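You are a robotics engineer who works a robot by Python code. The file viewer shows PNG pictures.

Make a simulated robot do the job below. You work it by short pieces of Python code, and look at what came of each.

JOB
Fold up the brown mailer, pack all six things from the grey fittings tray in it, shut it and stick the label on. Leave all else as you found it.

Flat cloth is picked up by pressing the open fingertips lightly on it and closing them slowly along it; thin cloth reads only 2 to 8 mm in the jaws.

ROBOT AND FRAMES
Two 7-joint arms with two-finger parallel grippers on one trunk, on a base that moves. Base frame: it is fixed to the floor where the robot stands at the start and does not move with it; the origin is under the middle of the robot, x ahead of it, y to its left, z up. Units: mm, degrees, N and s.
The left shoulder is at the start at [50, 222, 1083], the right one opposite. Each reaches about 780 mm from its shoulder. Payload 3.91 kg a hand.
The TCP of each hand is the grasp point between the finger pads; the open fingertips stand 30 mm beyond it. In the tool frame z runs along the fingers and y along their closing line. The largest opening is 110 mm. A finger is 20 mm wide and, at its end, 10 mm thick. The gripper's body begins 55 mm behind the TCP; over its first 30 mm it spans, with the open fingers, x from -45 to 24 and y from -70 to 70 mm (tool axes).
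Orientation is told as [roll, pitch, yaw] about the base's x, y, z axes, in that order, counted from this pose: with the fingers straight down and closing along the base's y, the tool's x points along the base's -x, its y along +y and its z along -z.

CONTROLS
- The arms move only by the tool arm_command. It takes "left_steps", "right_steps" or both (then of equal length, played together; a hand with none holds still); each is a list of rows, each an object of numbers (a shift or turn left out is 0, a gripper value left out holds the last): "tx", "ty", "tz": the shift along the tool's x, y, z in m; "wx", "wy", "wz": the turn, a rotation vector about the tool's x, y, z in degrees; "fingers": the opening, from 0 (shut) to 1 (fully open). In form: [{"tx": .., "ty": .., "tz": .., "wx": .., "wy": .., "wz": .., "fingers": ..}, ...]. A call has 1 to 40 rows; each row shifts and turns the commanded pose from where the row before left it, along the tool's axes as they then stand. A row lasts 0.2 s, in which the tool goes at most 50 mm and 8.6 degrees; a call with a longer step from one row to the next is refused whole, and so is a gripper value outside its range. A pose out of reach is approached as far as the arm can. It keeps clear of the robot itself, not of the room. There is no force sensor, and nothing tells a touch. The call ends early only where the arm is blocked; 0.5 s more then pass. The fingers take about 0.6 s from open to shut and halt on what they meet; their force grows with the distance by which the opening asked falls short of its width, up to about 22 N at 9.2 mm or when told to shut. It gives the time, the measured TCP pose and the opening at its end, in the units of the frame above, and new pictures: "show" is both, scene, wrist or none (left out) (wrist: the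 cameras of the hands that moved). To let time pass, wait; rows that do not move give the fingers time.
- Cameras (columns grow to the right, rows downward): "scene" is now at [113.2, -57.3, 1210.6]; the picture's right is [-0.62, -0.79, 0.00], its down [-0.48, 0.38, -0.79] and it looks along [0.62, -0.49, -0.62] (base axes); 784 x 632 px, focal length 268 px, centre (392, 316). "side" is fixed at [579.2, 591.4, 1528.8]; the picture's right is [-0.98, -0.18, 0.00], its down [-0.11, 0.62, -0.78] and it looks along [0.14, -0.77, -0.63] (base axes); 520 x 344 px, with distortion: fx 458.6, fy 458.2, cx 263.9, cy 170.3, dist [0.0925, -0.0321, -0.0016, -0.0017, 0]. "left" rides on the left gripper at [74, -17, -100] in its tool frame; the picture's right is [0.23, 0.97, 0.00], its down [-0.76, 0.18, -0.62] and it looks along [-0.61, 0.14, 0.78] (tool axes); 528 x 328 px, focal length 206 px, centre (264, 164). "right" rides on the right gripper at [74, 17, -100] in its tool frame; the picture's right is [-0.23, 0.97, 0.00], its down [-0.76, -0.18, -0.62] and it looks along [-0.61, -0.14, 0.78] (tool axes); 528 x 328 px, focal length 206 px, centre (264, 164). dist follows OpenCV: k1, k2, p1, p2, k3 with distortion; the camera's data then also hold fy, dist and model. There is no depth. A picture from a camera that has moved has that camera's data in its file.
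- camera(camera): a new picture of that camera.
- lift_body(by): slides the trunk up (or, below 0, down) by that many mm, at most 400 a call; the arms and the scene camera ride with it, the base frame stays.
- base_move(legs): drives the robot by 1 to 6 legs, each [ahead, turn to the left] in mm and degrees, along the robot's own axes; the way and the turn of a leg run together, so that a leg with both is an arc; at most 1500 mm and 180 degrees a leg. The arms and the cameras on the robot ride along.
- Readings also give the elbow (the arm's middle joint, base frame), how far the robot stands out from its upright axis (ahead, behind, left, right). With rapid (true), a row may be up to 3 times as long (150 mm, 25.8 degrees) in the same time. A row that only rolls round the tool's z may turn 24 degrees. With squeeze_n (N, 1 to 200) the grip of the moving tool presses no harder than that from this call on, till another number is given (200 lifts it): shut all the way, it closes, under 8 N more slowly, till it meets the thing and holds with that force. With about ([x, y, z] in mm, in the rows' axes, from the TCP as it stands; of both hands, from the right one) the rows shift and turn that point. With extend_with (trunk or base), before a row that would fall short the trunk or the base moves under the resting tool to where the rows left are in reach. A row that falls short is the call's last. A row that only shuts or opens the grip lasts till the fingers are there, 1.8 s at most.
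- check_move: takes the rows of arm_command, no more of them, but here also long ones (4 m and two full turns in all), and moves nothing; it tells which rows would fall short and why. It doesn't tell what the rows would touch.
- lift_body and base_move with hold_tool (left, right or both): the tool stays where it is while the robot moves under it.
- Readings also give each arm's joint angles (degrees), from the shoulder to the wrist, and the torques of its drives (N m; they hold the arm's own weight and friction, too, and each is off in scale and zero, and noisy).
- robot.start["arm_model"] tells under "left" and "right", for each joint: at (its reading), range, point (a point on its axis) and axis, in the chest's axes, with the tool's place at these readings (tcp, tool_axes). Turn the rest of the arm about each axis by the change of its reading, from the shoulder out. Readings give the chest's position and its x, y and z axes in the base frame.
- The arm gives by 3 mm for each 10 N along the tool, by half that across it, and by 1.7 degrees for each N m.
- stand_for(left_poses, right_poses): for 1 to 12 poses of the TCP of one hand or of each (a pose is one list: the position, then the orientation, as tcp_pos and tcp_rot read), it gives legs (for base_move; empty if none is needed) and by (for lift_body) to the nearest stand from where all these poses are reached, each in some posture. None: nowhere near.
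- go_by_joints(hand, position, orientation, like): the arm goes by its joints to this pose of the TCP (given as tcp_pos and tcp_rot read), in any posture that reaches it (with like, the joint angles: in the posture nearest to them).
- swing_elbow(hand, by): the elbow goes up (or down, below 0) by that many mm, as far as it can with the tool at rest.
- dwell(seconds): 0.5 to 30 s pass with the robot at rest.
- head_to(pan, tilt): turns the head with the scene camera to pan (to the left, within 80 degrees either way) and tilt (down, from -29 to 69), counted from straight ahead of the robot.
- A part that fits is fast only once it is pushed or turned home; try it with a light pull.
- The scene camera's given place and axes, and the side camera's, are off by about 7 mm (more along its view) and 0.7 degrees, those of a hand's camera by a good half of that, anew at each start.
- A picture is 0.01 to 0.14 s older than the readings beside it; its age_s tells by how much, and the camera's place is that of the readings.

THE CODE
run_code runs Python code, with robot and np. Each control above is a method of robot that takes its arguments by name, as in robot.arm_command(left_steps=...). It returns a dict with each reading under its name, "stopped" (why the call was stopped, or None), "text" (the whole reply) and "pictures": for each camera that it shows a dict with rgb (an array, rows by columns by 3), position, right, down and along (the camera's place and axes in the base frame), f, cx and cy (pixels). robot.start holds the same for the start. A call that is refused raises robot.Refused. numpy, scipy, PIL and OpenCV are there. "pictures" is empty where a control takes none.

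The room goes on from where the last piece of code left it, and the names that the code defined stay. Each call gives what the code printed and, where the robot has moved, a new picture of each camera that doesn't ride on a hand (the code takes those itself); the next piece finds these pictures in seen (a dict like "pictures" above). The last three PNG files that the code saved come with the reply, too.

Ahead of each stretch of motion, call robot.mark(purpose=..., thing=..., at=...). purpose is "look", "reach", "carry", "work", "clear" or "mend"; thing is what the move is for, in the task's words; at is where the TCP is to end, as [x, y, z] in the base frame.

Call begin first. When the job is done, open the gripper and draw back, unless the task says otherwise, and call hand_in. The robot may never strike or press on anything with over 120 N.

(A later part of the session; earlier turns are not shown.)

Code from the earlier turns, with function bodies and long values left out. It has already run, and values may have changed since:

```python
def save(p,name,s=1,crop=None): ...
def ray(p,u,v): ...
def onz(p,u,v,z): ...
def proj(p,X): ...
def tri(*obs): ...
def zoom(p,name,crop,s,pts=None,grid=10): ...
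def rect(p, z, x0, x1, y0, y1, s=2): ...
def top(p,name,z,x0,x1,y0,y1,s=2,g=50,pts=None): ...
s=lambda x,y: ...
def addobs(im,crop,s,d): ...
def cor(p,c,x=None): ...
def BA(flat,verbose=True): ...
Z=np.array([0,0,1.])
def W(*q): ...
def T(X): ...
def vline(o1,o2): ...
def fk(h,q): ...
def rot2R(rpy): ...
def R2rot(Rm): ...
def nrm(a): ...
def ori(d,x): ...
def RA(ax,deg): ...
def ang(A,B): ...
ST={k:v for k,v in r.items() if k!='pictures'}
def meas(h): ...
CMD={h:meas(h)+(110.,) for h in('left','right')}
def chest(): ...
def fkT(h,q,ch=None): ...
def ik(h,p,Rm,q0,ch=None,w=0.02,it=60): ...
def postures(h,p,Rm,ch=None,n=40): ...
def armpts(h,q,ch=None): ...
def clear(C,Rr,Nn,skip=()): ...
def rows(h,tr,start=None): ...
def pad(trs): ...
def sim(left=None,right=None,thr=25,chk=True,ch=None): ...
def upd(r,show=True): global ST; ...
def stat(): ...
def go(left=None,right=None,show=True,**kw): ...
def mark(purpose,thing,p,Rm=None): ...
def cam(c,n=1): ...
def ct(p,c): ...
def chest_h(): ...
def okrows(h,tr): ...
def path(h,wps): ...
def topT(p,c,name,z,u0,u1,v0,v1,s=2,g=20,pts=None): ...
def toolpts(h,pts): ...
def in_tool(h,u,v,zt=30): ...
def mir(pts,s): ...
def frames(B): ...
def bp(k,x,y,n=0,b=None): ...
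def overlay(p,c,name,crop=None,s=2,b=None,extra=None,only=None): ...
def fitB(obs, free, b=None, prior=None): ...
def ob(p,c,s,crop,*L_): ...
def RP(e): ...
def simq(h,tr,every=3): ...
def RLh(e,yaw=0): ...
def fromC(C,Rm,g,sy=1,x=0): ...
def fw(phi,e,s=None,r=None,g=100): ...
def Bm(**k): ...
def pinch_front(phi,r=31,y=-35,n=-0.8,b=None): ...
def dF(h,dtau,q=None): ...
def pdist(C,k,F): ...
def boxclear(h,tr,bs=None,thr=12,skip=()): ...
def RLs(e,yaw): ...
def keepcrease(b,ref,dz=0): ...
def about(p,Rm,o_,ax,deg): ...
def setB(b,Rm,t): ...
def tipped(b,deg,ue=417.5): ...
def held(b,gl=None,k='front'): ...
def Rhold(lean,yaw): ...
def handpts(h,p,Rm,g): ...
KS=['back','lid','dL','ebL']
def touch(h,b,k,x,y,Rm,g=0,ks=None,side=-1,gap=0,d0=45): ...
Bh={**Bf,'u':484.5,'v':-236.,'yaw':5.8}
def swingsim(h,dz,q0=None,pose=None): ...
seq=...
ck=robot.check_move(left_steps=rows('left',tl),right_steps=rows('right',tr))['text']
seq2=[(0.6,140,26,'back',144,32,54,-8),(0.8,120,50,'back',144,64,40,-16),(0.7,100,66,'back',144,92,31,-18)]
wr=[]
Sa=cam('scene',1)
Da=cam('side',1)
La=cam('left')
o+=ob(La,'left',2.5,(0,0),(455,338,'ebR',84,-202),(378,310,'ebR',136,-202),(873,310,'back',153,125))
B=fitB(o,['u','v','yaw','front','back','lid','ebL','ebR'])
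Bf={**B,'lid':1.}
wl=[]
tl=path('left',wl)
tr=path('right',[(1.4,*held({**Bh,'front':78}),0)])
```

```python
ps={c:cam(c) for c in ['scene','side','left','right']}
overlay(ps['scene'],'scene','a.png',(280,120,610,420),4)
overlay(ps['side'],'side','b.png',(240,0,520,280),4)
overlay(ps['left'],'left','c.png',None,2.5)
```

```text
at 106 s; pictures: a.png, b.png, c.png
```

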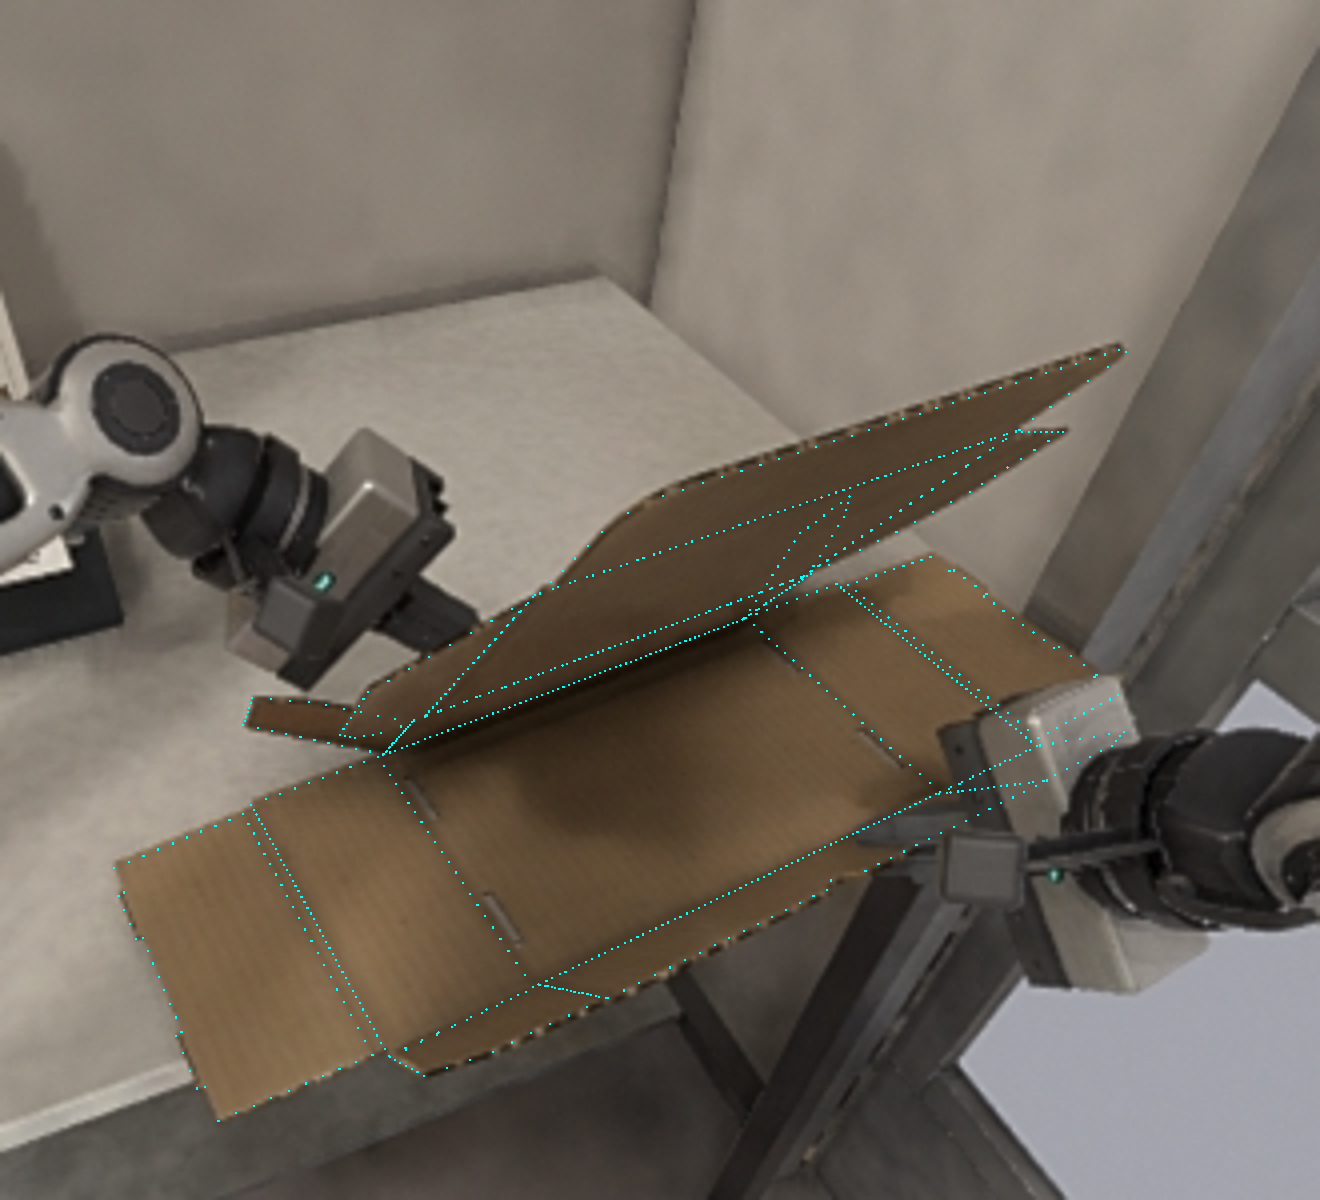

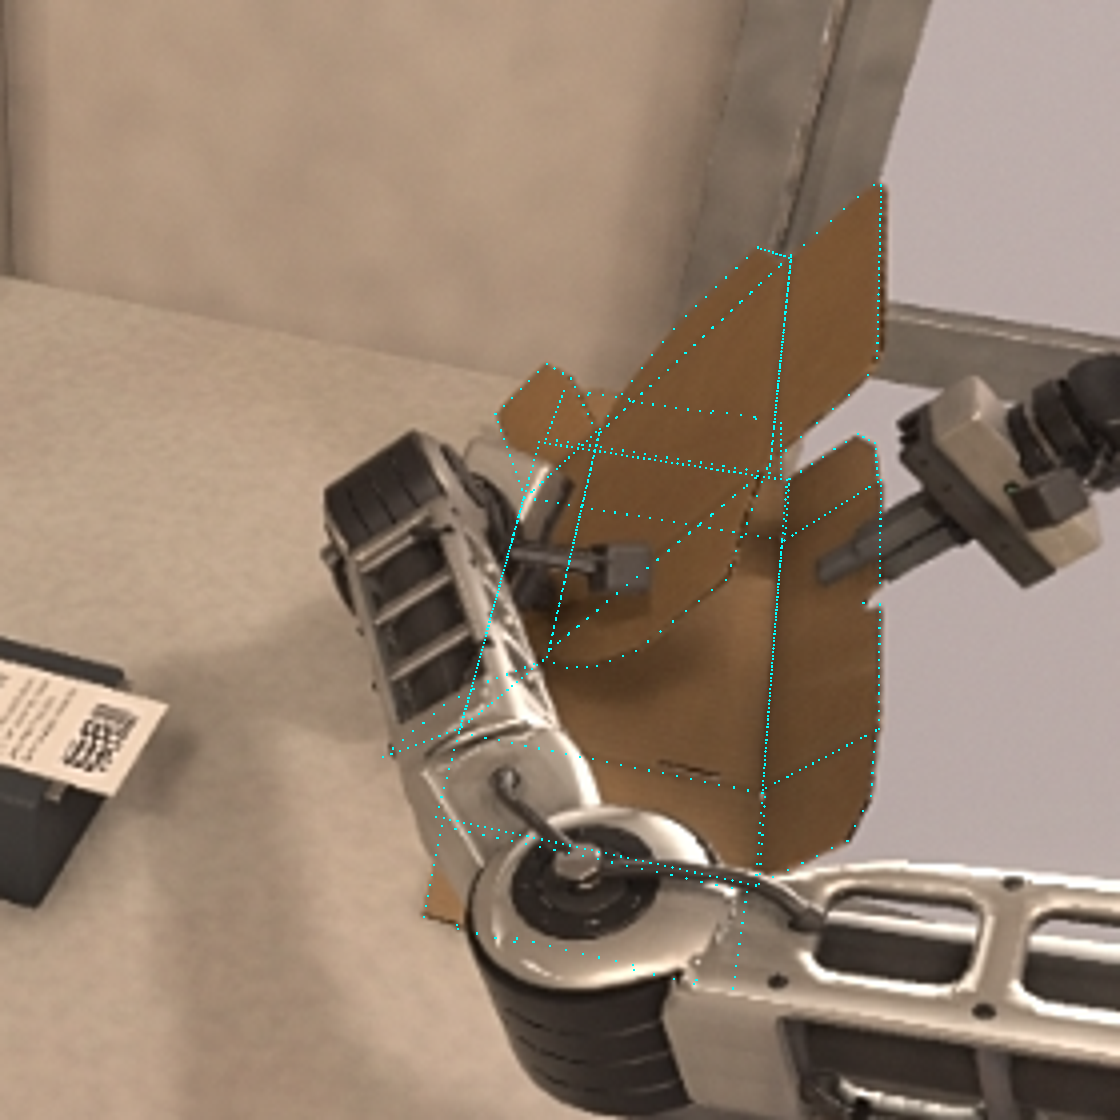

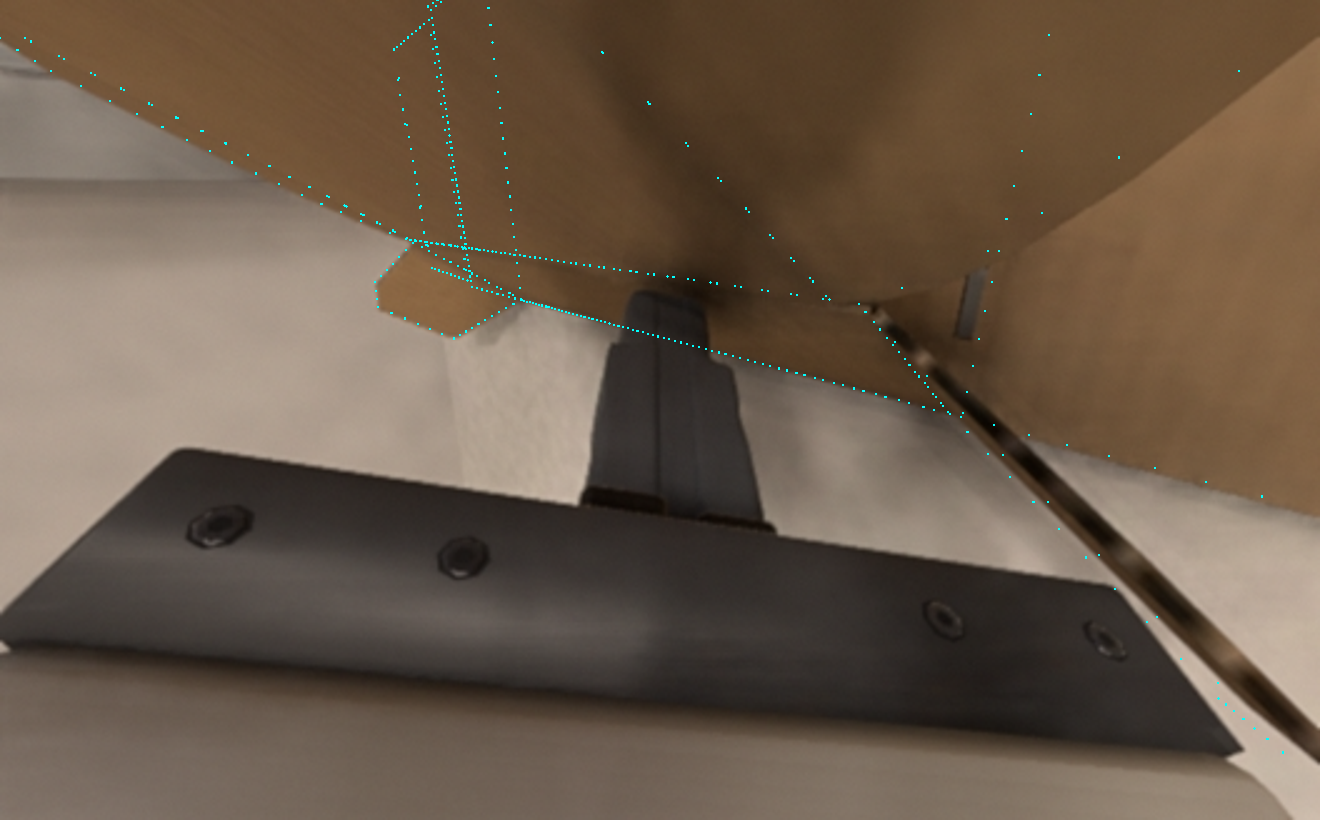

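```python
AM=robot.start['arm_model']
print([ (j['range']) for j in AM['left']['joints']] if 'joints' in AM['left'] else AM['left'])
print([ (j['range']) for j in AM['right']['joints']] if 'joints' in AM['right'] else '')
stat()
print(CMD['left'][0],CMD['left'][2],CMD['right'][0],CMD['right'][2])
def toB(p,b=None):
    Rb,tb=frames(b or B)['base'];return (np.array(p)-tb)@Rb
def frB(x,y,z,b=None):
    Rb,tb=frames(b or B)['base'];return tb+Rb@np.array([x,y,z],float)
print(toB(CMD['left'][0]))
for h in CMD: print(h,fkT(h,ST[h+'_joint angles'])[2].round(0))
```

```text
{'at': [107.98, 4.1, -84.73, 82.2, 107.08, -98.62, 80.28], 'range': [[-66.0, 170.0], [-23.0, 147.0], [-147.0, 147.0], [2.0, 144.0], [-164.0, 164.0], [-115.0, 115.0], [-172.0, 172.0]], 'point': [[50.0, 157.8, 0.0], [50.0, 222.2, 0.0], [134.7, 228.6, 27.5], [333.1, 223.6, 93.8], [367.3, 138.0, 113.5], [400.1, -52.8, 142.9], [400.1, -52.9, 87.9]], 'axis': [[0.0, -1.0, 0.0], [-0.3088, 0.0, 0.9511], [-0.9487, -0.0715, -0.308], [0.3137, -0.0916, -0.9451], [-0.1677, 0.9743, -0.1501], [-0.9855, -0.1696, 0.0002], [0.0001, 0.0002, 1.0]], 'slides': [False, False, False, False, False, False, False], 'tcp': [400.1, -52.9, -47.1], 'tool_axes': [[-1.0, -0.0008, 0.0001], [-0.0008, 1.0, -0.0002], [-0.0001, -0.0002, -1.0]]}

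left tip [ 535.  -167.1  913.9] off [-1.  -1.1  2.2] rot [-0.2  0.2  0. ] g 0.0 q [ 70.   9. -76.  64. 106. -56.  35.] elb [ 437.  247. 1062.] tq [16.01, -1.35, 4.7, 3.02, 0.65, 0.33, 0.07]
right tip [ 385.1 -293.8  878.3] off [ 0.8  0.6 -1.3] rot [ 0.4 -0.1  0.2] g 2.9 q [ -24.   55.   12.  137. -134.   63.  -74.] elb [ -28. -396.  998.] tq [2.89, 6.27, 3.31, 3.0, -0.51, -0.41, -0.1]
t 106.4 chest [  66.   65. 1159.]
[ 536.02 -166.02  911.69] 0.0 [ 384.31 -294.42  879.55] 0.0
[57.79 64.99 58.69]
left [[ 146.  210. 1159.]
 [ 158.  273. 1159.]
 [ 242.  271. 1128.]
 [ 439.  246. 1061.]
 [ 496.  171. 1053.]
 [ 583.   -4. 1054.]
 [ 571.  -45. 1019.]]
right [[  84. -100. 1159.]
 [  72. -163. 1159.]
 [  37. -230. 1112.]
 [ -27. -394.  998.]
 [  65. -377. 1006.]
 [ 245. -310. 1047.]
 [ 280. -306. 1005.]]
at 106 s; pictures: none, as the robot has not moved
```

```python
import itertools,time
def RLr(e,yaw,roll=0): return RLs(e,yaw)@RA(Z,roll)
def minclear(h,p,Rm,g,b,ks,parts=None):
    F=frames(b);C,Rr,Nn=handpts(h,p,Rm,g);Nn=np.array(Nn);best=(1e9,)
    for k in ks:
        d=pdist(C+1.5*F[k][0][:,2],k,F)-Rr-1.5
        if parts is not None:d=np.where(np.isin(Nn,parts),d,1e9)
        j=d.argmin()
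        if d[j]<best[0]:best=(round(float(d[j]),1),k,Nn[j])
    return best
NF=['body','cam','flange','wrist']
t0=time.time()
q0=np.array(ST['left_joint angles'])
for back in (112,100,90,83):
    b=Bm(back=back);res=[]
    for y,e,yaw,roll in itertools.product((70,90,108),(25,35,45),(-25,-15,-5),(-30,0,30)):
        Rm=RLr(e,yaw,roll);p,inf=touch('left',b,'back',138,y,Rm,ks=['back','ebL','dL','lid'],d0=35)
        if inf is None or inf[1]!='back':continue
        c=minclear('left',p,Rm,0,b,['back','ebL','dL','lid'],NF);cf=minclear('left',p,Rm,0,b,['ebL','dL'],['finger'])
        res.append((min(c[0],cf[0]+5),y,e,yaw,roll,c,cf,p,Rm))
    res.sort(key=lambda a:-a[0]);print('back',back)
    for a in res[:8]:
        q,err=ik('left',a[7],a[8],q0);print(a[:7],q.round(0),round(err,1))
print(time.time()-t0)
```

```text
back 112
(23.2, 70, 35, -25, 30, (23.2, 'dL', np.str_('body')), (25.1, 'dL', np.str_('finger'))) [ 67.   3. -68.  47. 112. -68. -15.] 0.0
(19.3, 90, 45, -25, 30, (19.3, 'dL', np.str_('body')), (14.5, 'dL', np.str_('finger'))) [ 72.   7. -74.  55. 107. -68.  -6.] 0.0
(19.1, 70, 25, -25, 30, (19.1, 'ebL', np.str_('body')), (23.0, 'dL', np.str_('finger'))) [ 63.   3. -63.  43. 118. -69. -24.] 0.0
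(18.1, 90, 35, -25, 30, (20.1, 'ebL', np.str_('body')), (13.1, 'dL', np.str_('finger'))) [ 66.   8. -68.  53. 113. -68. -14.] 0.0
(17.2, 70, 45, -25, 30, (17.2, 'dL', np.str_('body')), (27.9, 'dL', np.str_('finger'))) [ 72.   2. -74.  49. 107. -69.  -7.] 0.0
(13.4, 70, 35, -15, 30, (13.4, 'dL', np.str_('body')), (21.7, 'dL', np.str_('finger'))) [ 65.  10. -71.  62. 107. -56.  -1.] 0.0
(11.5, 90, 25, -25, 30, (11.5, 'ebL', np.str_('body')), (12.9, 'dL', np.str_('finger'))) [ 62.   7. -63.  49. 118. -69. -23.] 0.0
(11.4, 90, 45, -15, 30, (11.4, 'dL', np.str_('body')), (12.8, 'dL', np.str_('finger'))) [ 71.  12. -76.  66. 102. -59.   9.] 0.0
back 100
(13.2, 90, 25, -25, 30, (13.2, 'ebL', np.str_('body')), (10.7, 'dL', np.str_('finger'))) [ 63.   5. -62.  43. 119. -71. -25.] 0.0
(12.3, 70, 25, -25, 30, (12.3, 'dL', np.str_('body')), (20.5, 'dL', np.str_('finger'))) [ 65.   0. -62.  36. 119. -72. -27.] 0.0
(10.3, 108, 45, -25, 0, (16.3, 'dL', np.str_('cam')), (5.3, 'ebL', np.str_('finger'))) [ 73.   9. -75.  55. 110. -69.  22.] 0.0
(9.8, 108, 35, -25, 30, (9.8, 'dL', np.str_('body')), (5.1, 'ebL', np.str_('finger'))) [ 67.  10. -68.  53. 113. -70. -16.] 0.0
(9.4, 108, 35, -25, 0, (11.6, 'ebL', np.str_('body')), (4.4, 'ebL', np.str_('finger'))) [ 68.  10. -70.  53. 116. -68.  14.] 0.0
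(8.3, 108, 25, -25, 30, (10.0, 'ebL', np.str_('body')), (3.3, 'ebL', np.str_('finger'))) [ 62.   9. -62.  48. 119. -71. -24.] 0.0
(7.9, 90, 35, -25, 30, (7.9, 'dL', np.str_('body')), (11.0, 'dL', np.str_('finger'))) [ 68.   6. -68.  48. 113. -70. -17.] 0.0
(7.2, 108, 35, -25, -30, (11.3, 'dL', np.str_('cam')), (2.2, 'ebL', np.str_('finger'))) [ 69.  11. -73.  53. 119. -67.  43.] 0.0
back 90
(9.7, 108, 35, -25, 0, (11.4, 'dL', np.str_('body')), (4.7, 'ebL', np.str_('finger'))) [ 68.   8. -70.  48. 117. -70.  11.] 0.0
(7.7, 70, 25, -25, 0, (7.7, 'ebL', np.str_('body')), (21.7, 'dL', np.str_('finger'))) [ 67.  -3. -64.  28. 122. -74.  -1.] 0.0
(6.5, 108, 25, -25, 0, (6.5, 'ebL', np.str_('body')), (3.6, 'ebL', np.str_('finger'))) [ 64.   8. -64.  43. 122. -72.   3.] 0.0
(5.1, 108, 25, -25, 30, (5.1, 'dL', np.str_('body')), (2.2, 'ebL', np.str_('finger'))) [ 63.   7. -62.  43. 120. -73. -27.] 0.0
(4.6, 90, 35, -25, 0, (4.6, 'ebL', np.str_('body')), (11.8, 'dL', np.str_('finger'))) [ 69.   4. -70.  43. 116. -71.  10.] 0.0
(2.3, 90, 35, -15, 0, (2.3, 'dL', np.str_('body')), (8.0, 'ebL', np.str_('finger'))) [ 67.  12. -71.  59. 112. -58.  25.] 0.0
(2.1, 108, 35, -25, -30, (2.1, 'dL', np.str_('cam')), (0.7, 'ebL', np.str_('finger'))) [ 69.   9. -72.  48. 119. -69.  41.] 0.0
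(1.4, 90, 25, -25, 30, (1.4, 'dL', np.str_('body')), (8.9, 'dL', np.str_('finger'))) [ 65.   3. -61.  37. 119. -74. -28.] 0.0
back 83
(8.2, 108, 25, -25, 0, (8.5, 'ebL', np.str_('body')), (3.2, 'ebL', np.str_('finger'))) [ 65.   6. -64.  39. 123. -74.   1.] 0.0
(6.1, 70, 25, -25, 0, (6.1, 'dL', np.str_('body')), (18.9, 'dL', np.str_('finger'))) [ 69.  -6. -63.  19. 123. -77.  -6.] 0.0
(1.9, 90, 25, -25, 0, (1.9, 'ebL', np.str_('body')), (9.7, 'dL', np.str_('finger'))) [ 67.   1. -64.  32. 123. -75.  -1.] 0.0
(0.3, 90, 35, -15, -30, (0.3, 'dL', np.str_('cam')), (3.9, 'ebL', np.str_('finger'))) [ 68.  11. -73.  56. 115. -58.  52.] 0.0
(-0.2, 108, 35, -25, 0, (-0.2, 'dL', np.str_('body')), (4.5, 'ebL', np.str_('finger'))) [ 69.   7. -69.  44. 117. -72.   9.] 0.0
(-1.2, 90, 25, -15, 0, (-1.2, 'ebL', np.str_('body')), (3.1, 'ebL', np.str_('finger'))) [ 61.  11. -65.  53. 119. -59.  13.] 0.0
(-1.4, 108, 25, -25, 30, (-1.4, 'dL', np.str_('body')), (0.7, 'ebL', np.str_('finger'))) [ 64.   5. -61.  38. 120. -75. -29.] 0.0
(-1.8, 70, 45, -25, -30, (-1.8, 'dL', np.str_('cam')), (13.8, 'dL', np.str_('finger'))) [ 76.  -4. -76.  33. 114. -72.  43.] 0.0
22.76715087890625
at 106 s; pictures: none, as the robot has not moved
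```

```python
def follow(h,pose,b,key,lo,hi,ks,parts=('finger',),step=1.):
    # smallest angle (scanning down from hi) that the hand still leaves free
    p,Rm,g=pose;C,Rr,Nn=handpts(h,p,Rm,g);m=np.isin(np.array(Nn),parts);C=C[m];Rr=Rr[m];a=hi
    while a>lo:
        F=frames({**b,key:a})
        if min((pdist(C+1.5*F[k][0][:,2],k,F)-Rr-1.5).min() for k in ks)<=0:break
        a-=step
    return a
w=[]
R1=RLr(37,-24,14);p1,_=touch('left',Bm(back=111),'back',138,88,R1,ks=['back'])
R2=RLr(33,-26,0);p2,_=touch('left',Bm(back=97),'back',136,112,R2,ks=['back','ebL'])
R3=RLr(28,-22,0);p3,_=touch('left',Bm(back=83),'ebL',122,150,R3,ks=['back','ebL'],gap=1)
R4=RLr(28,-18,0);p4,_=touch('left',Bm(back=83),'ebL',120,178,R4,ks=['back','ebL'],gap=3,d0=60)
print([toB(p).round(0) for p in (p1,p2,p3,p4)])
tl=path('left',[(.8,p1,R1,0),(.7,p2,R2,0),(.7,p3,R3,0),(.6,p4,R4,0)])
a=125
for i,ps_ in enumerate(tl):
    a=follow('left',ps_,B,'back',83,a+3,['back','ebL'])
    b=Bm(back=a);print(i,a,toB(ps_[0]).round(0),minclear('left',*ps_,b,['dL','lid'],NF),minclear('left',*ps_,b,['ebL'],NF),minclear('left',*ps_,b,['dL'],['finger']),minclear('left',*ps_,b,['outL','inL']))
wr=[(1.0,*held({**Bh,'front':53}),0)]+[(.6,*held({**Bh,'front':f}),0) for f in (62,72,78)]
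tr=path('right',wr)
sim(tl,tr);simq('right',tr);simq('left',tl)
```

```text
[array([71., 88., 56.]), array([ 86., 112.,  55.]), array([116., 136.,  36.]), array([132., 159.,  32.])]
0 120.0 [60. 68. 58.] (5.3, 'dL', np.str_('cam')) (-1.2, 'ebL', np.str_('body')) (23.6, 'dL', np.str_('finger')) (62.4, 'outL', np.str_('body'))
1 117.0 [63. 74. 57.] (10.4, 'dL', np.str_('cam')) (3.6, 'ebL', np.str_('body')) (22.6, 'dL', np.str_('finger')) (62.6, 'outL', np.str_('body'))
2 114.0 [67. 81. 56.] (19.9, 'dL', np.str_('cam')) (8.5, 'ebL', np.str_('body')) (19.9, 'dL', np.str_('finger')) (61.5, 'outL', np.str_('finger'))
3 111.0 [71. 88. 56.] (27.0, 'dL', np.str_('cam')) (11.0, 'ebL', np.str_('body')) (15.6, 'dL', np.str_('finger')) (57.2, 'outL', np.str_('finger'))
4 108.0 [75. 95. 55.] (30.2, 'dL', np.str_('body')) (8.3, 'ebL', np.str_('body')) (12.6, 'dL', np.str_('finger')) (54.0, 'outL', np.str_('finger'))
5 104.0 [ 79. 101.  55.] (30.2, 'dL', np.str_('body')) (7.0, 'ebL', np.str_('body')) (9.5, 'dL', np.str_('finger')) (51.5, 'outL', np.str_('finger'))
6 99.0 [ 83. 109.  55.] (27.3, 'dL', np.str_('body')) (9.6, 'ebL', np.str_('body')) (7.5, 'dL', np.str_('finger')) (49.7, 'outL', np.str_('finger'))
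7 94.0 [ 89. 115.  54.] (21.9, 'dL', np.str_('body')) (15.0, 'ebL', np.str_('body')) (9.5, 'dL', np.str_('finger')) (47.8, 'outL', np.str_('finger'))
8 89.0 [ 98. 122.  48.] (19.0, 'dL', np.str_('body')) (20.4, 'ebL', np.str_('body')) (16.3, 'dL', np.str_('finger')) (43.6, 'outL', np.str_('finger'))
9 86.0 [108. 129.  41.] (22.8, 'dL', np.str_('body')) (23.9, 'ebL', np.str_('body')) (27.1, 'dL', np.str_('finger')) (40.8, 'outL', np.str_('finger'))
10 83.0 [116. 136.  36.] (25.9, 'dL', np.str_('body')) (30.4, 'ebL', np.str_('body')) (34.9, 'dL', np.str_('finger')) (41.8, 'outL', np.str_('finger'))
11 83.0 [123. 145.  34.] (35.1, 'dL', np.str_('body')) (39.1, 'ebL', np.str_('body')) (42.5, 'dL', np.str_('finger')) (45.3, 'outL', np.str_('finger'))
12 83.0 [129. 154.  33.] (43.9, 'dL', np.str_('body')) (47.1, 'ebL', np.str_('body')) (50.4, 'dL', np.str_('finger')) (49.2, 'outL', np.str_('finger'))
13 83.0 [132. 159.  32.] (48.4, 'dL', np.str_('body')) (51.5, 'ebL', np.str_('body')) (54.7, 'dL', np.str_('finger')) (51.3, 'outL', np.str_('finger'))
n 14 near {('left', 'label', 'body'): (np.float64(2.7), 13), ('left', 'label', 'flange'): (np.float64(6.5), 13), ('left', 'label', 'wrist'): (np.float64(11.3), 12), ('left', 'table', 'body'): (np.float64(16.7), 13)} hands (np.float64(189.1), 'finger', 'finger', 0)
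left q [ 62.  15. -64.  47. 121. -69.   4.] elbow [ 427.  282. 1030.] max step 15 6.8
right q [  23.   55.  -20.  122. -120.  101.  -68.] elbow [ 109. -415. 1004.] max step 4 3.6
every row is in reach
0 [ 384. -294.  880.] [ -25.   55.   12.  137. -134.   64.  -74.] elb [ -27. -394.  998.] 0.0
3 [ 385. -294.  880.] [ -22.   56.   10.  137. -133.   66.  -72.] elb [ -18. -400. 1001.] 0.0
6 [ 388. -294.  883.] [ -11.   61.    3.  135. -129.   74.  -69.] elb [  14. -416. 1012.] 0.0
9 [ 394. -293.  886.] [  10.   60.  -12.  129. -122.   88.  -67.] elb [  66. -422. 1012.] 0.0
12 [ 399. -293.  887.] [  22.   56.  -19.  123. -120.   99.  -68.] elb [ 104. -416. 1005.] 0.0
13 [ 399. -293.  888.] [  23.   55.  -20.  122. -120.  101.  -68.] elb [ 109. -415. 1004.] 0.0
0 [ 538. -163.  911.] [ 69.   9. -75.  62. 108. -57.  28.] elb [ 438.  245. 1058.] 0.0
3 [ 547. -142.  909.] [ 68.   8. -71.  55. 112. -66.   5.] elb [ 435.  242. 1053.] 0.0
6 [ 557. -120.  908.] [ 67.   9. -69.  50. 117. -70.  10.] elb [ 435.  248. 1050.] 0.0
9 [580. -98. 894.] [ 64.  10. -66.  45. 120. -71.   4.] elb [ 430.  256. 1037.] 0.0
12 [599. -71. 886.] [ 63.  14. -64.  46. 121. -70.   4.] elb [ 428.  276. 1031.] 0.0
13 [602. -66. 885.] [ 62.  15. -64.  47. 121. -69.   4.] elb [ 427.  282. 1030.] 0.0
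at 106 s; pictures: scene, side
```

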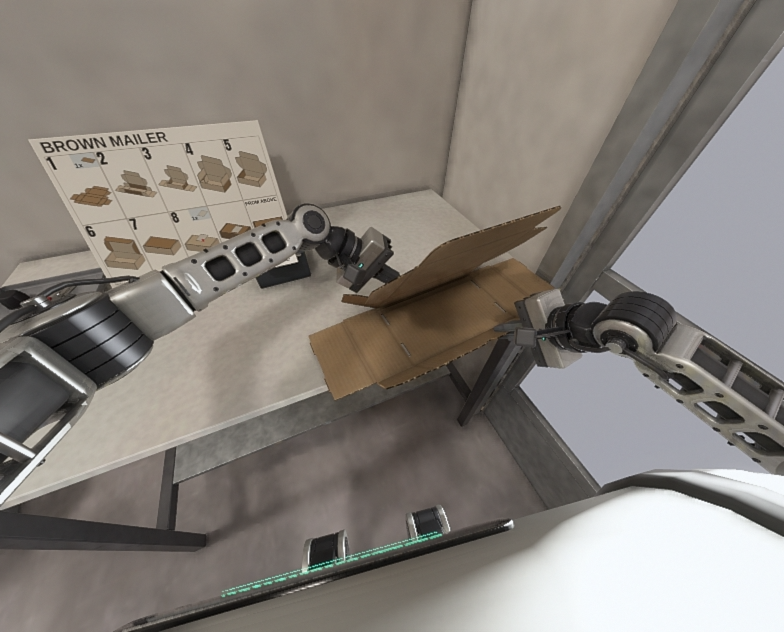

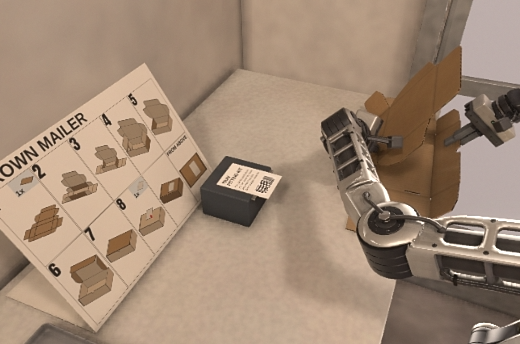

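```python
R3=RLr(31,-19,0);p3,_=touch('left',Bm(back=84,ebL=-29),'ebL',124,150,R3,ks=['back','ebL'],gap=0)
R4=RLr(33,-8,0);p4,_=touch('left',Bm(back=84,ebL=-22),'ebL',122,174,R4,ks=['back','ebL'],gap=0,d0=60)
print([toB(p).round(0) for p in (p3,p4)])
tl=path('left',[(.8,p1,R1,0),(.7,p2,R2,0),(.7,p3,R3,0),(.7,p4,R4,0)])
a=125
for i,ps_ in enumerate(tl):
    a=follow('left',ps_,B,'back',83,a+3,['back','ebL'])
    b=Bm(back=a)
    if i>5:print(i,a,toB(ps_[0]).round(0),minclear('left',*ps_,b,['dL','lid'],NF),minclear('left',*ps_,b,['ebL'],NF))
sim(tl,tr)
```

```text
[array([114., 138.,  39.]), array([121., 164.,  36.])]
6 100.0 [ 82. 107.  55.] (27.9, 'dL', np.str_('body')) (8.6, 'ebL', np.str_('body'))
7 95.0 [ 87. 114.  55.] (22.3, 'dL', np.str_('body')) (13.7, 'ebL', np.str_('body'))
8 91.0 [ 95. 121.  51.] (20.1, 'dL', np.str_('body')) (19.9, 'ebL', np.str_('body'))
9 88.0 [105. 128.  45.] (21.3, 'dL', np.str_('body')) (25.7, 'ebL', np.str_('body'))
10 87.0 [112. 136.  40.] (25.4, 'dL', np.str_('body')) (30.5, 'ebL', np.str_('body'))
11 90.0 [115. 143.  38.] (35.6, 'dL', np.str_('body')) (37.3, 'ebL', np.str_('body'))
12 93.0 [118. 152.  37.] (44.4, 'dL', np.str_('body')) (43.1, 'ebL', np.str_('body'))
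13 96.0 [120. 160.  36.] (52.4, 'dL', np.str_('body')) (48.6, 'ebL', np.str_('body'))
14 99.0 [121. 164.  36.] (59.2, 'dL', np.str_('body')) (51.3, 'ebL', np.str_('body'))
n 15 near {('left', 'label', 'body'): (np.float64(14.7), 10)} hands (np.float64(189.0), 'finger', 'finger', 0)
left q [ 61.  25. -69.  69. 113. -53.  25.] elbow [ 421.  333. 1031.] max step 13 6.5
right q [  23.   55.  -20.  122. -120.  101.  -68.] elbow [ 109. -415. 1004.] max step 4 3.6
every row is in reach
at 106 s; pictures: scene, side
```

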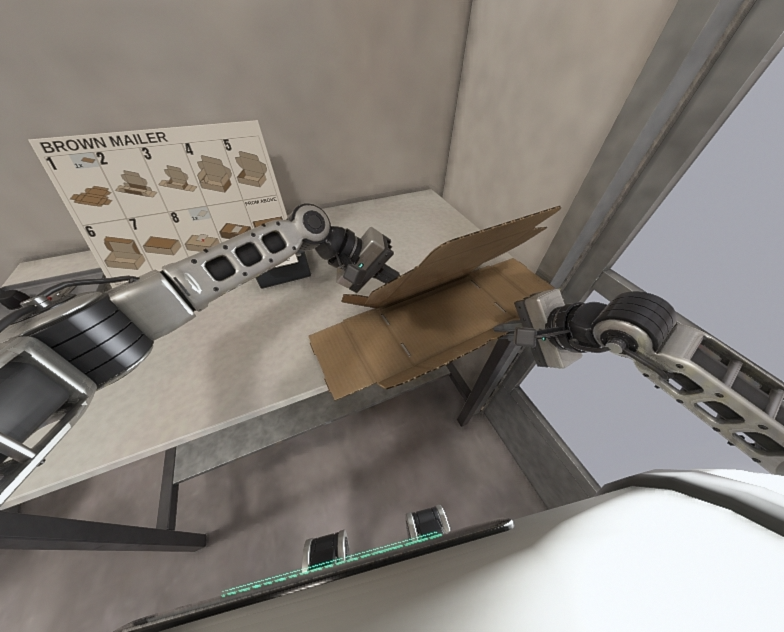

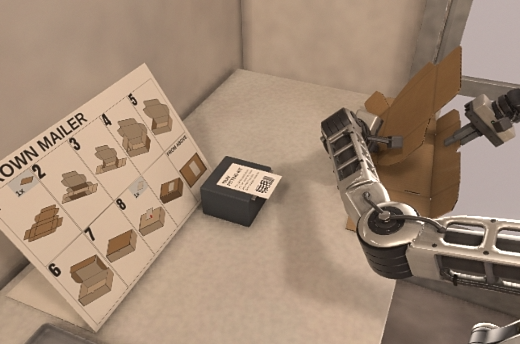

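```python
mark('work','left back ear and front wall of the brown mailer',tl)
r=go(tl,tr)
ps={c:cam(c) for c in ['scene','side','left','right']}
B.update(back=86,front=78,ebL=-22)
overlay(ps['scene'],'scene','a.png',(280,120,610,420),4)
overlay(ps['side'],'side','b.png',(240,0,520,280),4)
overlay(ps['left'],'left','c.png',None,2.5)
```

```text
left tip [589.2 -62.2 891.2] off [-0.3 -0.4  2. ] rot [ 0.  -0.  -0.2] g 0.0 q [ 61.  25. -68.  69. 112. -54.  25.] elb [ 420.  333. 1032.] tq [14.88, -0.41, 5.53, 2.76, 0.8, 0.17, -0.05]
right tip [ 401.3 -292.3  888.5] off [1.8 0.6 1. ] rot [ 0.4 -0.1 -0.2] g 2.6 q [  23.   54.  -20.  122. -120.  101.  -68.] elb [ 114. -412. 1002.] tq [6.96, 5.35, 3.57, 2.31, 0.05, -0.03, -0.05]
t 109.9 chest [  66.   64. 1161.]
at 110 s; pictures: scene, side, a.png, b.png, c.png
```

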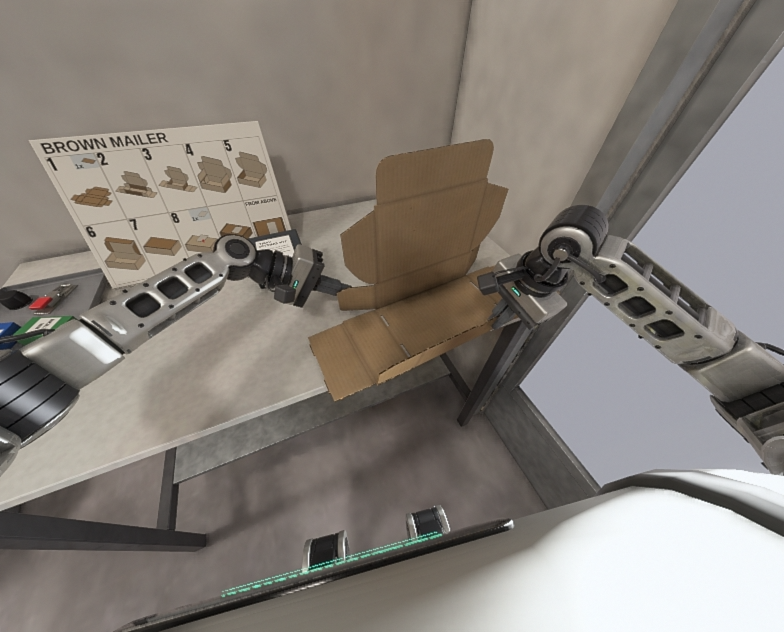

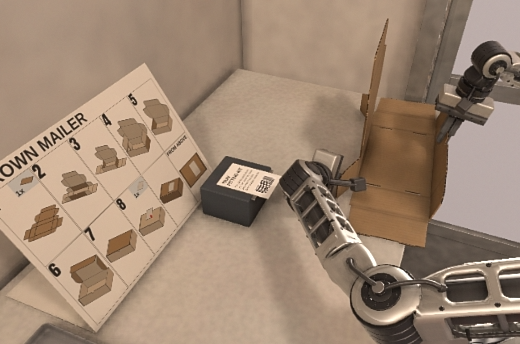

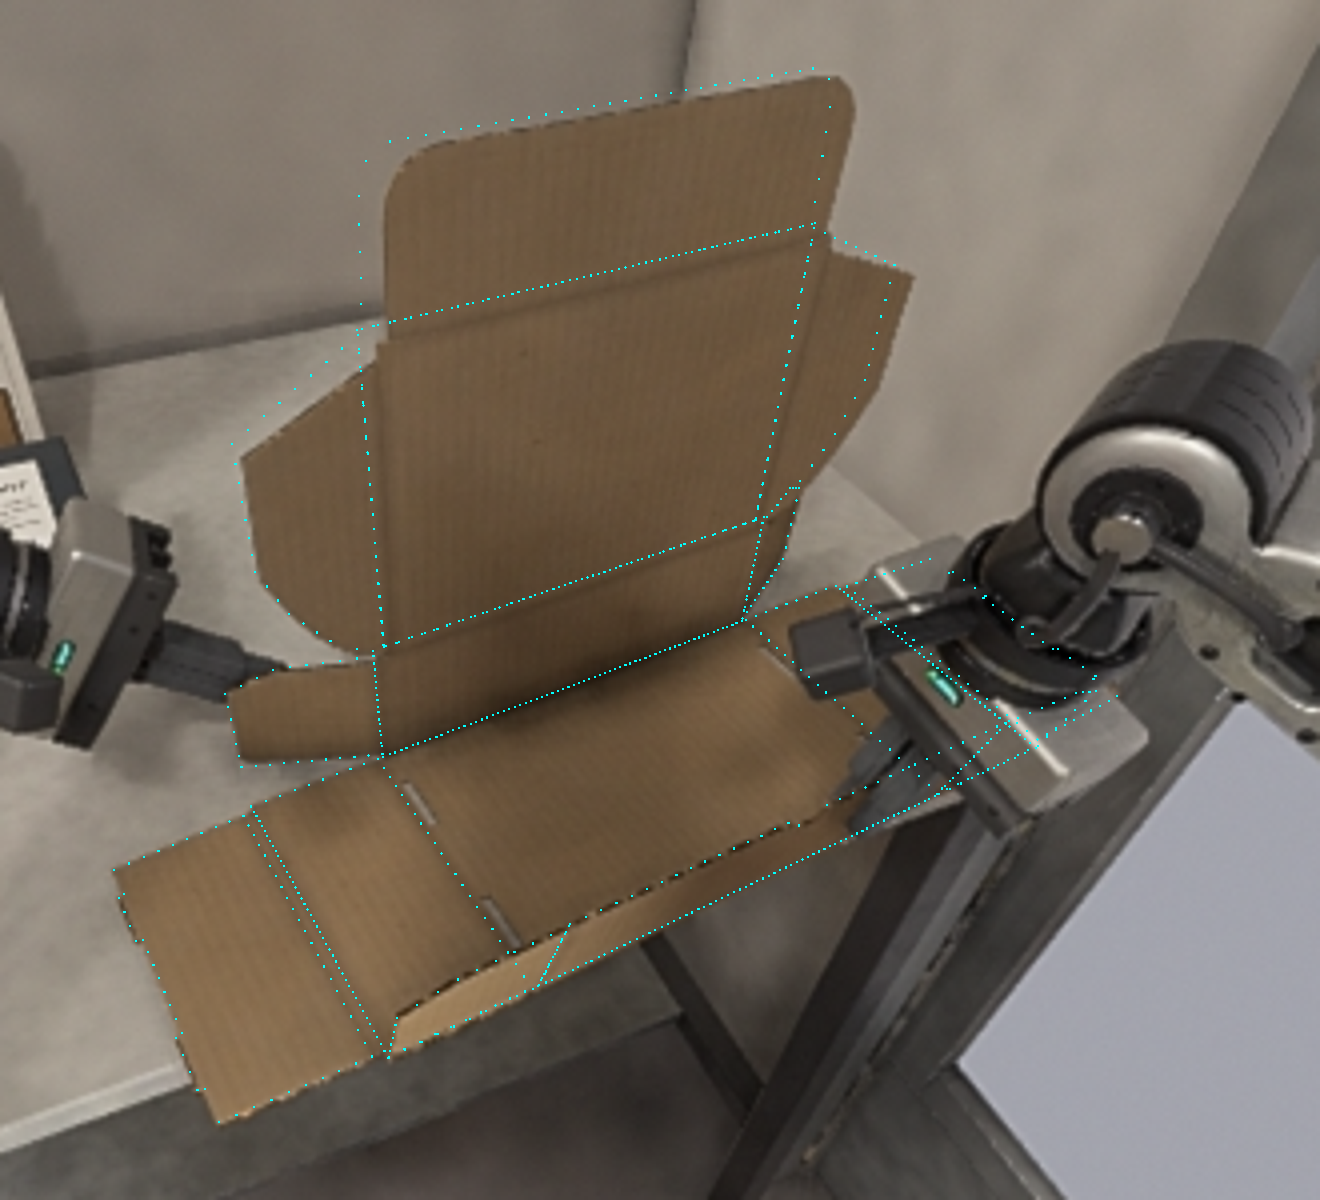

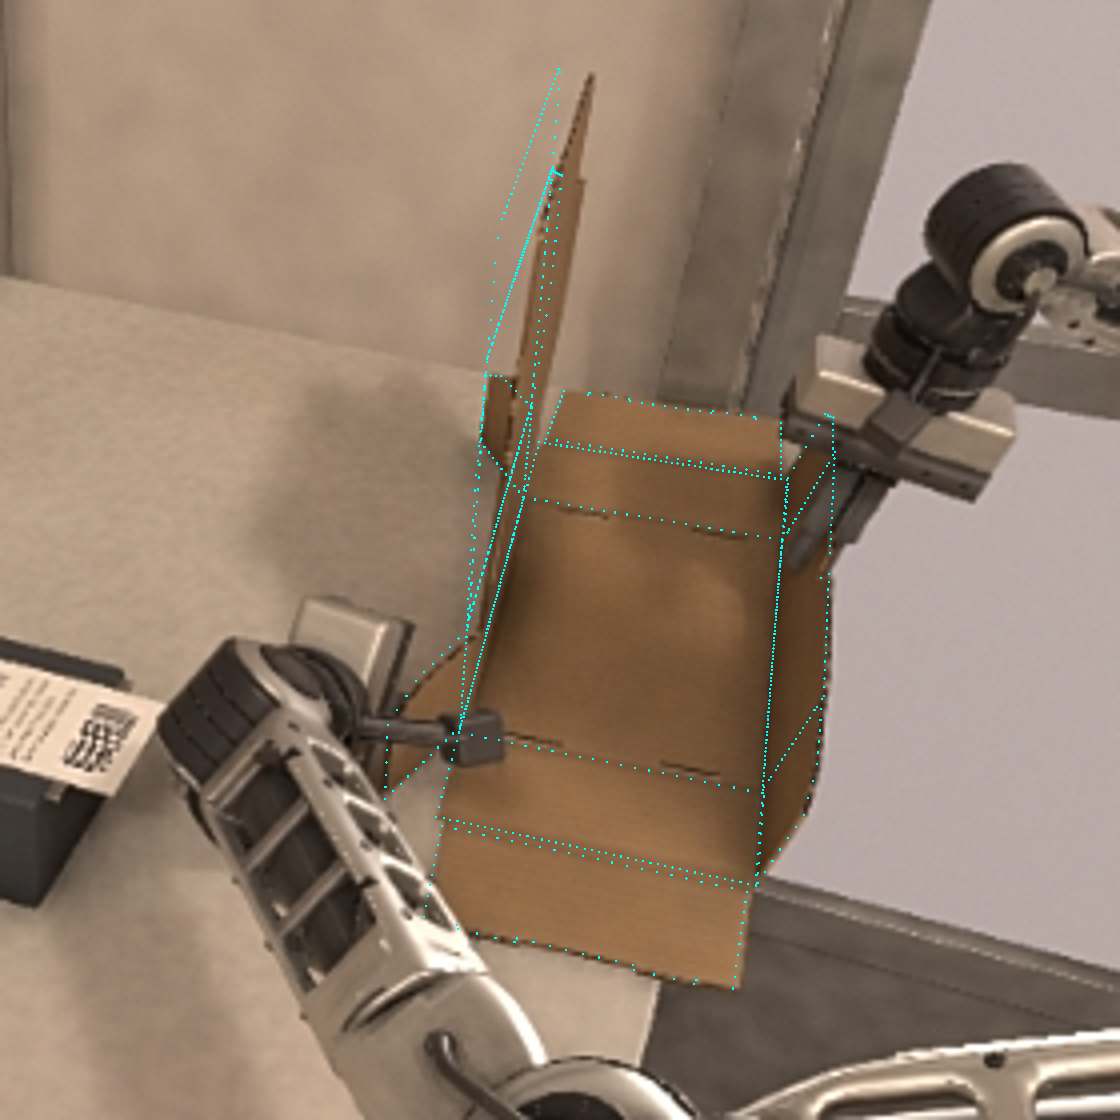

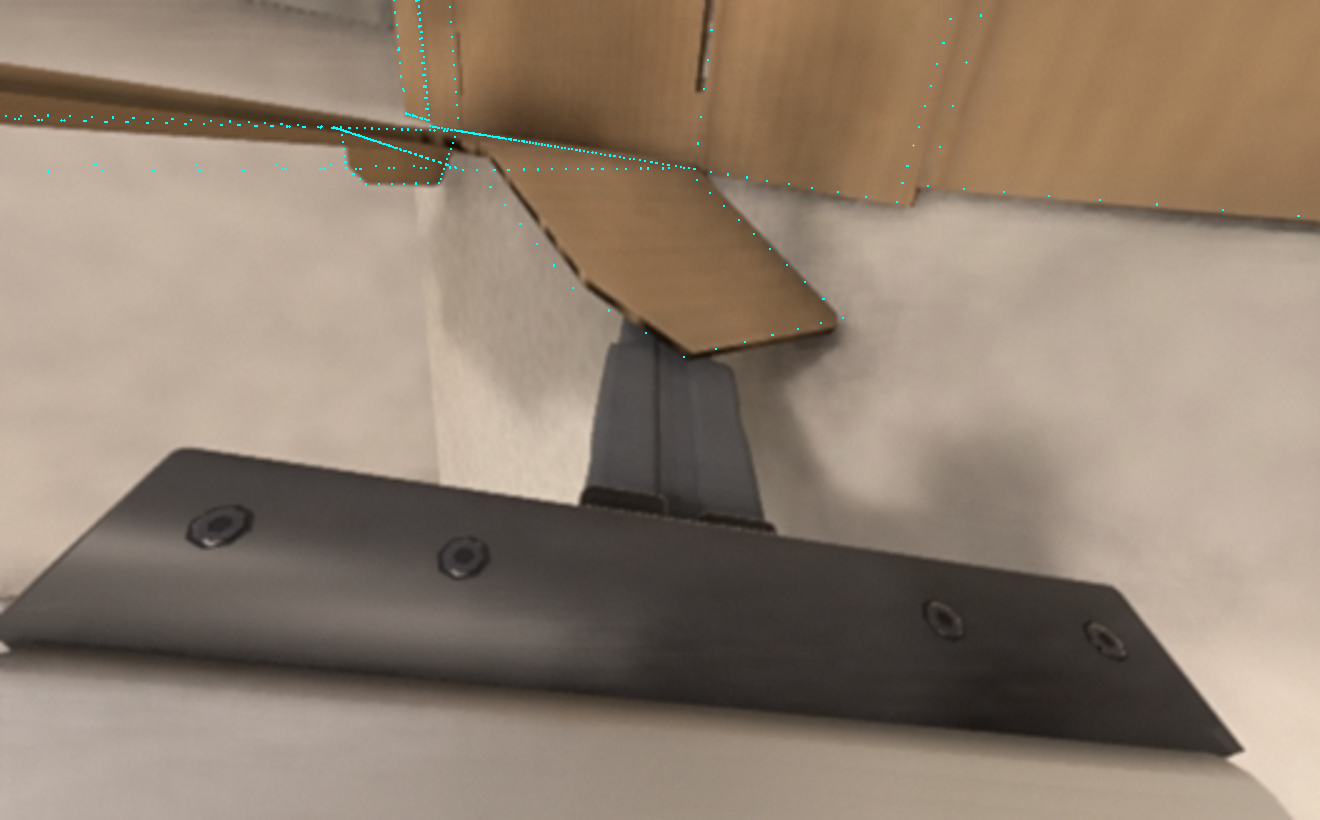

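```python
B.update(back=89,dL=2,ebL=-23)
def earway(h,k,spec,b=None,xx=116,yy=182):
    out=[];sg=1 if h=='left' else -1
    for dur,a,Rm,extra in spec:
        bb={**(b or B),k:a,**extra};p,inf=touch(h,bb,k,xx if k[1]=='b' else -xx,sg*yy,Rm,ks=[k],d0=40);out.append((dur,p,Rm,0));print(a,toB(p).round(0),inf)
    return out
spec=[(.5,5,RLr(33,0),{'back':92}),(.6,45,RLr(35,10),{'back':91}),(.6,90,RLr(40,22),{'back':88}),(.7,132,RLr(44,34),{'back':85})]
tl=path('left',earway('left','ebL',spec))
a=-23
for i,ps_ in enumerate(tl):
    b=Bm(back=90);a=follow('left',ps_,b,'ebL',-30,min(a+30,170),['ebL']);b['ebL']=a
    print(i,a,toB(ps_[0]).round(0),minclear('left',*ps_,b,['dL','lid','back']),minclear('left',*ps_,b,['ebL'],NF),minclear('left',*ps_,b,['efL','front','outL','inL']))
sim(tl)
```

```text
5 [ 88. 183.  34.] (10, 'ebL')
45 [ 49. 173.  33.] (9, 'ebL')
90 [ 26. 134.  36.] (7, 'ebL')
132 [37. 93. 38.] (7, 'ebL')
0 -16.0 [111. 172.  35.] (35.9, 'dL', np.str_('body')) (52.2, 'ebL', np.str_('body')) (37.0, 'outL', np.str_('finger'))
1 -1.0 [ 95. 181.  35.] (38.2, 'dL', np.str_('body')) (56.6, 'ebL', np.str_('body')) (29.2, 'outL', np.str_('finger'))
2 13.0 [ 81. 183.  34.] (39.3, 'dL', np.str_('body')) (59.2, 'ebL', np.str_('body')) (27.6, 'outL', np.str_('finger'))
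3 27.0 [ 67. 180.  34.] (35.3, 'dL', np.str_('body')) (61.6, 'ebL', np.str_('body')) (27.3, 'outL', np.str_('finger'))
4 40.0 [ 54. 176.  33.] (30.8, 'dL', np.str_('body')) (64.1, 'ebL', np.str_('body')) (27.2, 'outL', np.str_('finger'))
5 51.0 [ 44. 169.  34.] (24.3, 'dL', np.str_('body')) (65.5, 'ebL', np.str_('body')) (27.4, 'outL', np.str_('finger'))
6 67.0 [ 34. 155.  34.] (17.2, 'dL', np.str_('body')) (68.3, 'ebL', np.str_('body')) (28.5, 'outL', np.str_('finger'))
7 83.0 [ 28. 140.  36.] (18.0, 'dL', np.str_('body')) (70.5, 'ebL', np.str_('body')) (29.8, 'outL', np.str_('finger'))
8 96.0 [ 26. 127.  36.] (21.5, 'dL', np.str_('body')) (69.4, 'ebL', np.str_('body')) (30.8, 'outL', np.str_('finger'))
9 111.0 [ 29. 112.  37.] (21.1, 'dL', np.str_('body')) (67.5, 'ebL', np.str_('body')) (32.5, 'outL', np.str_('finger'))
10 127.0 [34. 99. 38.] (18.7, 'dL', np.str_('body')) (61.7, 'ebL', np.str_('body')) (37.4, 'outL', np.str_('finger'))
11 135.0 [37. 93. 38.] (16.7, 'dL', np.str_('body')) (58.4, 'ebL', np.str_('body')) (40.9, 'outL', np.str_('finger'))
n 12 near {} hands (np.float64(47.5), 'cam', 'cam', 11)
left q [ 58.  14. -77. 101.  32. -62. 131.] elbow [ 415.  278. 1009.] max step 20 4.6
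every row is in reach
at 110 s; pictures: scene, side
```

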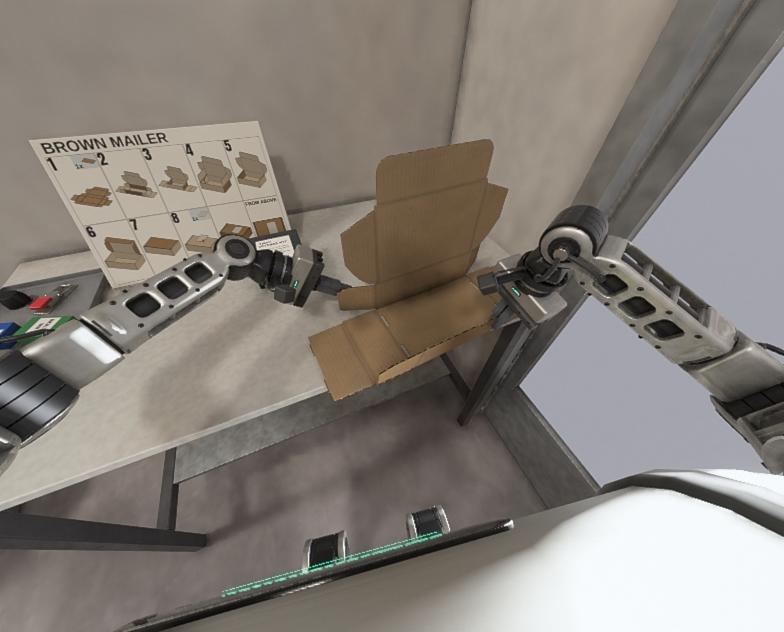

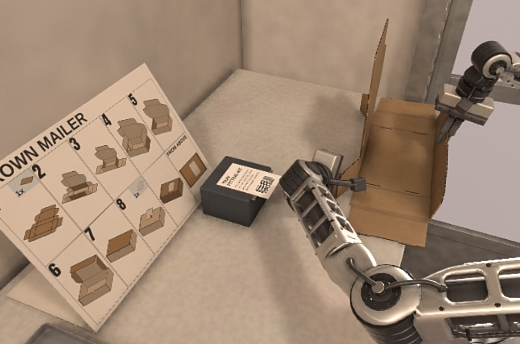

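```python
mark('work','left back ear of the brown mailer',tl)
r=go(tl)
ps={c:cam(c) for c in ['scene','side','left','right']}
B.update(back=85,ebL=132)
overlay(ps['scene'],'scene','a.png',(280,120,610,420),4)
overlay(ps['side'],'side','b.png',(240,0,520,280),4)
overlay(ps['left'],'left','c.png',None,2.5)
```

```text
left tip [ 510.9 -139.2  892.4] off [-1.9  0.7  1.3] rot [0.  0.  0.2] g 0.0 q [ 59.  14. -77. 101.  32. -62. 131.] elb [ 416.  277. 1010.] tq [12.48, -2.25, 5.55, 4.01, -0.42, 0.6, 0.06]
right tip [ 401.  -292.4  888.1] off [1.5 0.5 0.6] rot [ 0.3  0.1 -0.2] g 2.6 q [  23.   55.  -20.  122. -120.  101.  -68.] elb [ 111. -414. 1002.] tq [6.81, 5.63, 3.8, 2.72, 0.05, -0.23, -0.09]
t 112.7 chest [  66.   63. 1158.]
at 113 s; pictures: scene, side, a.png, b.png, c.png
```

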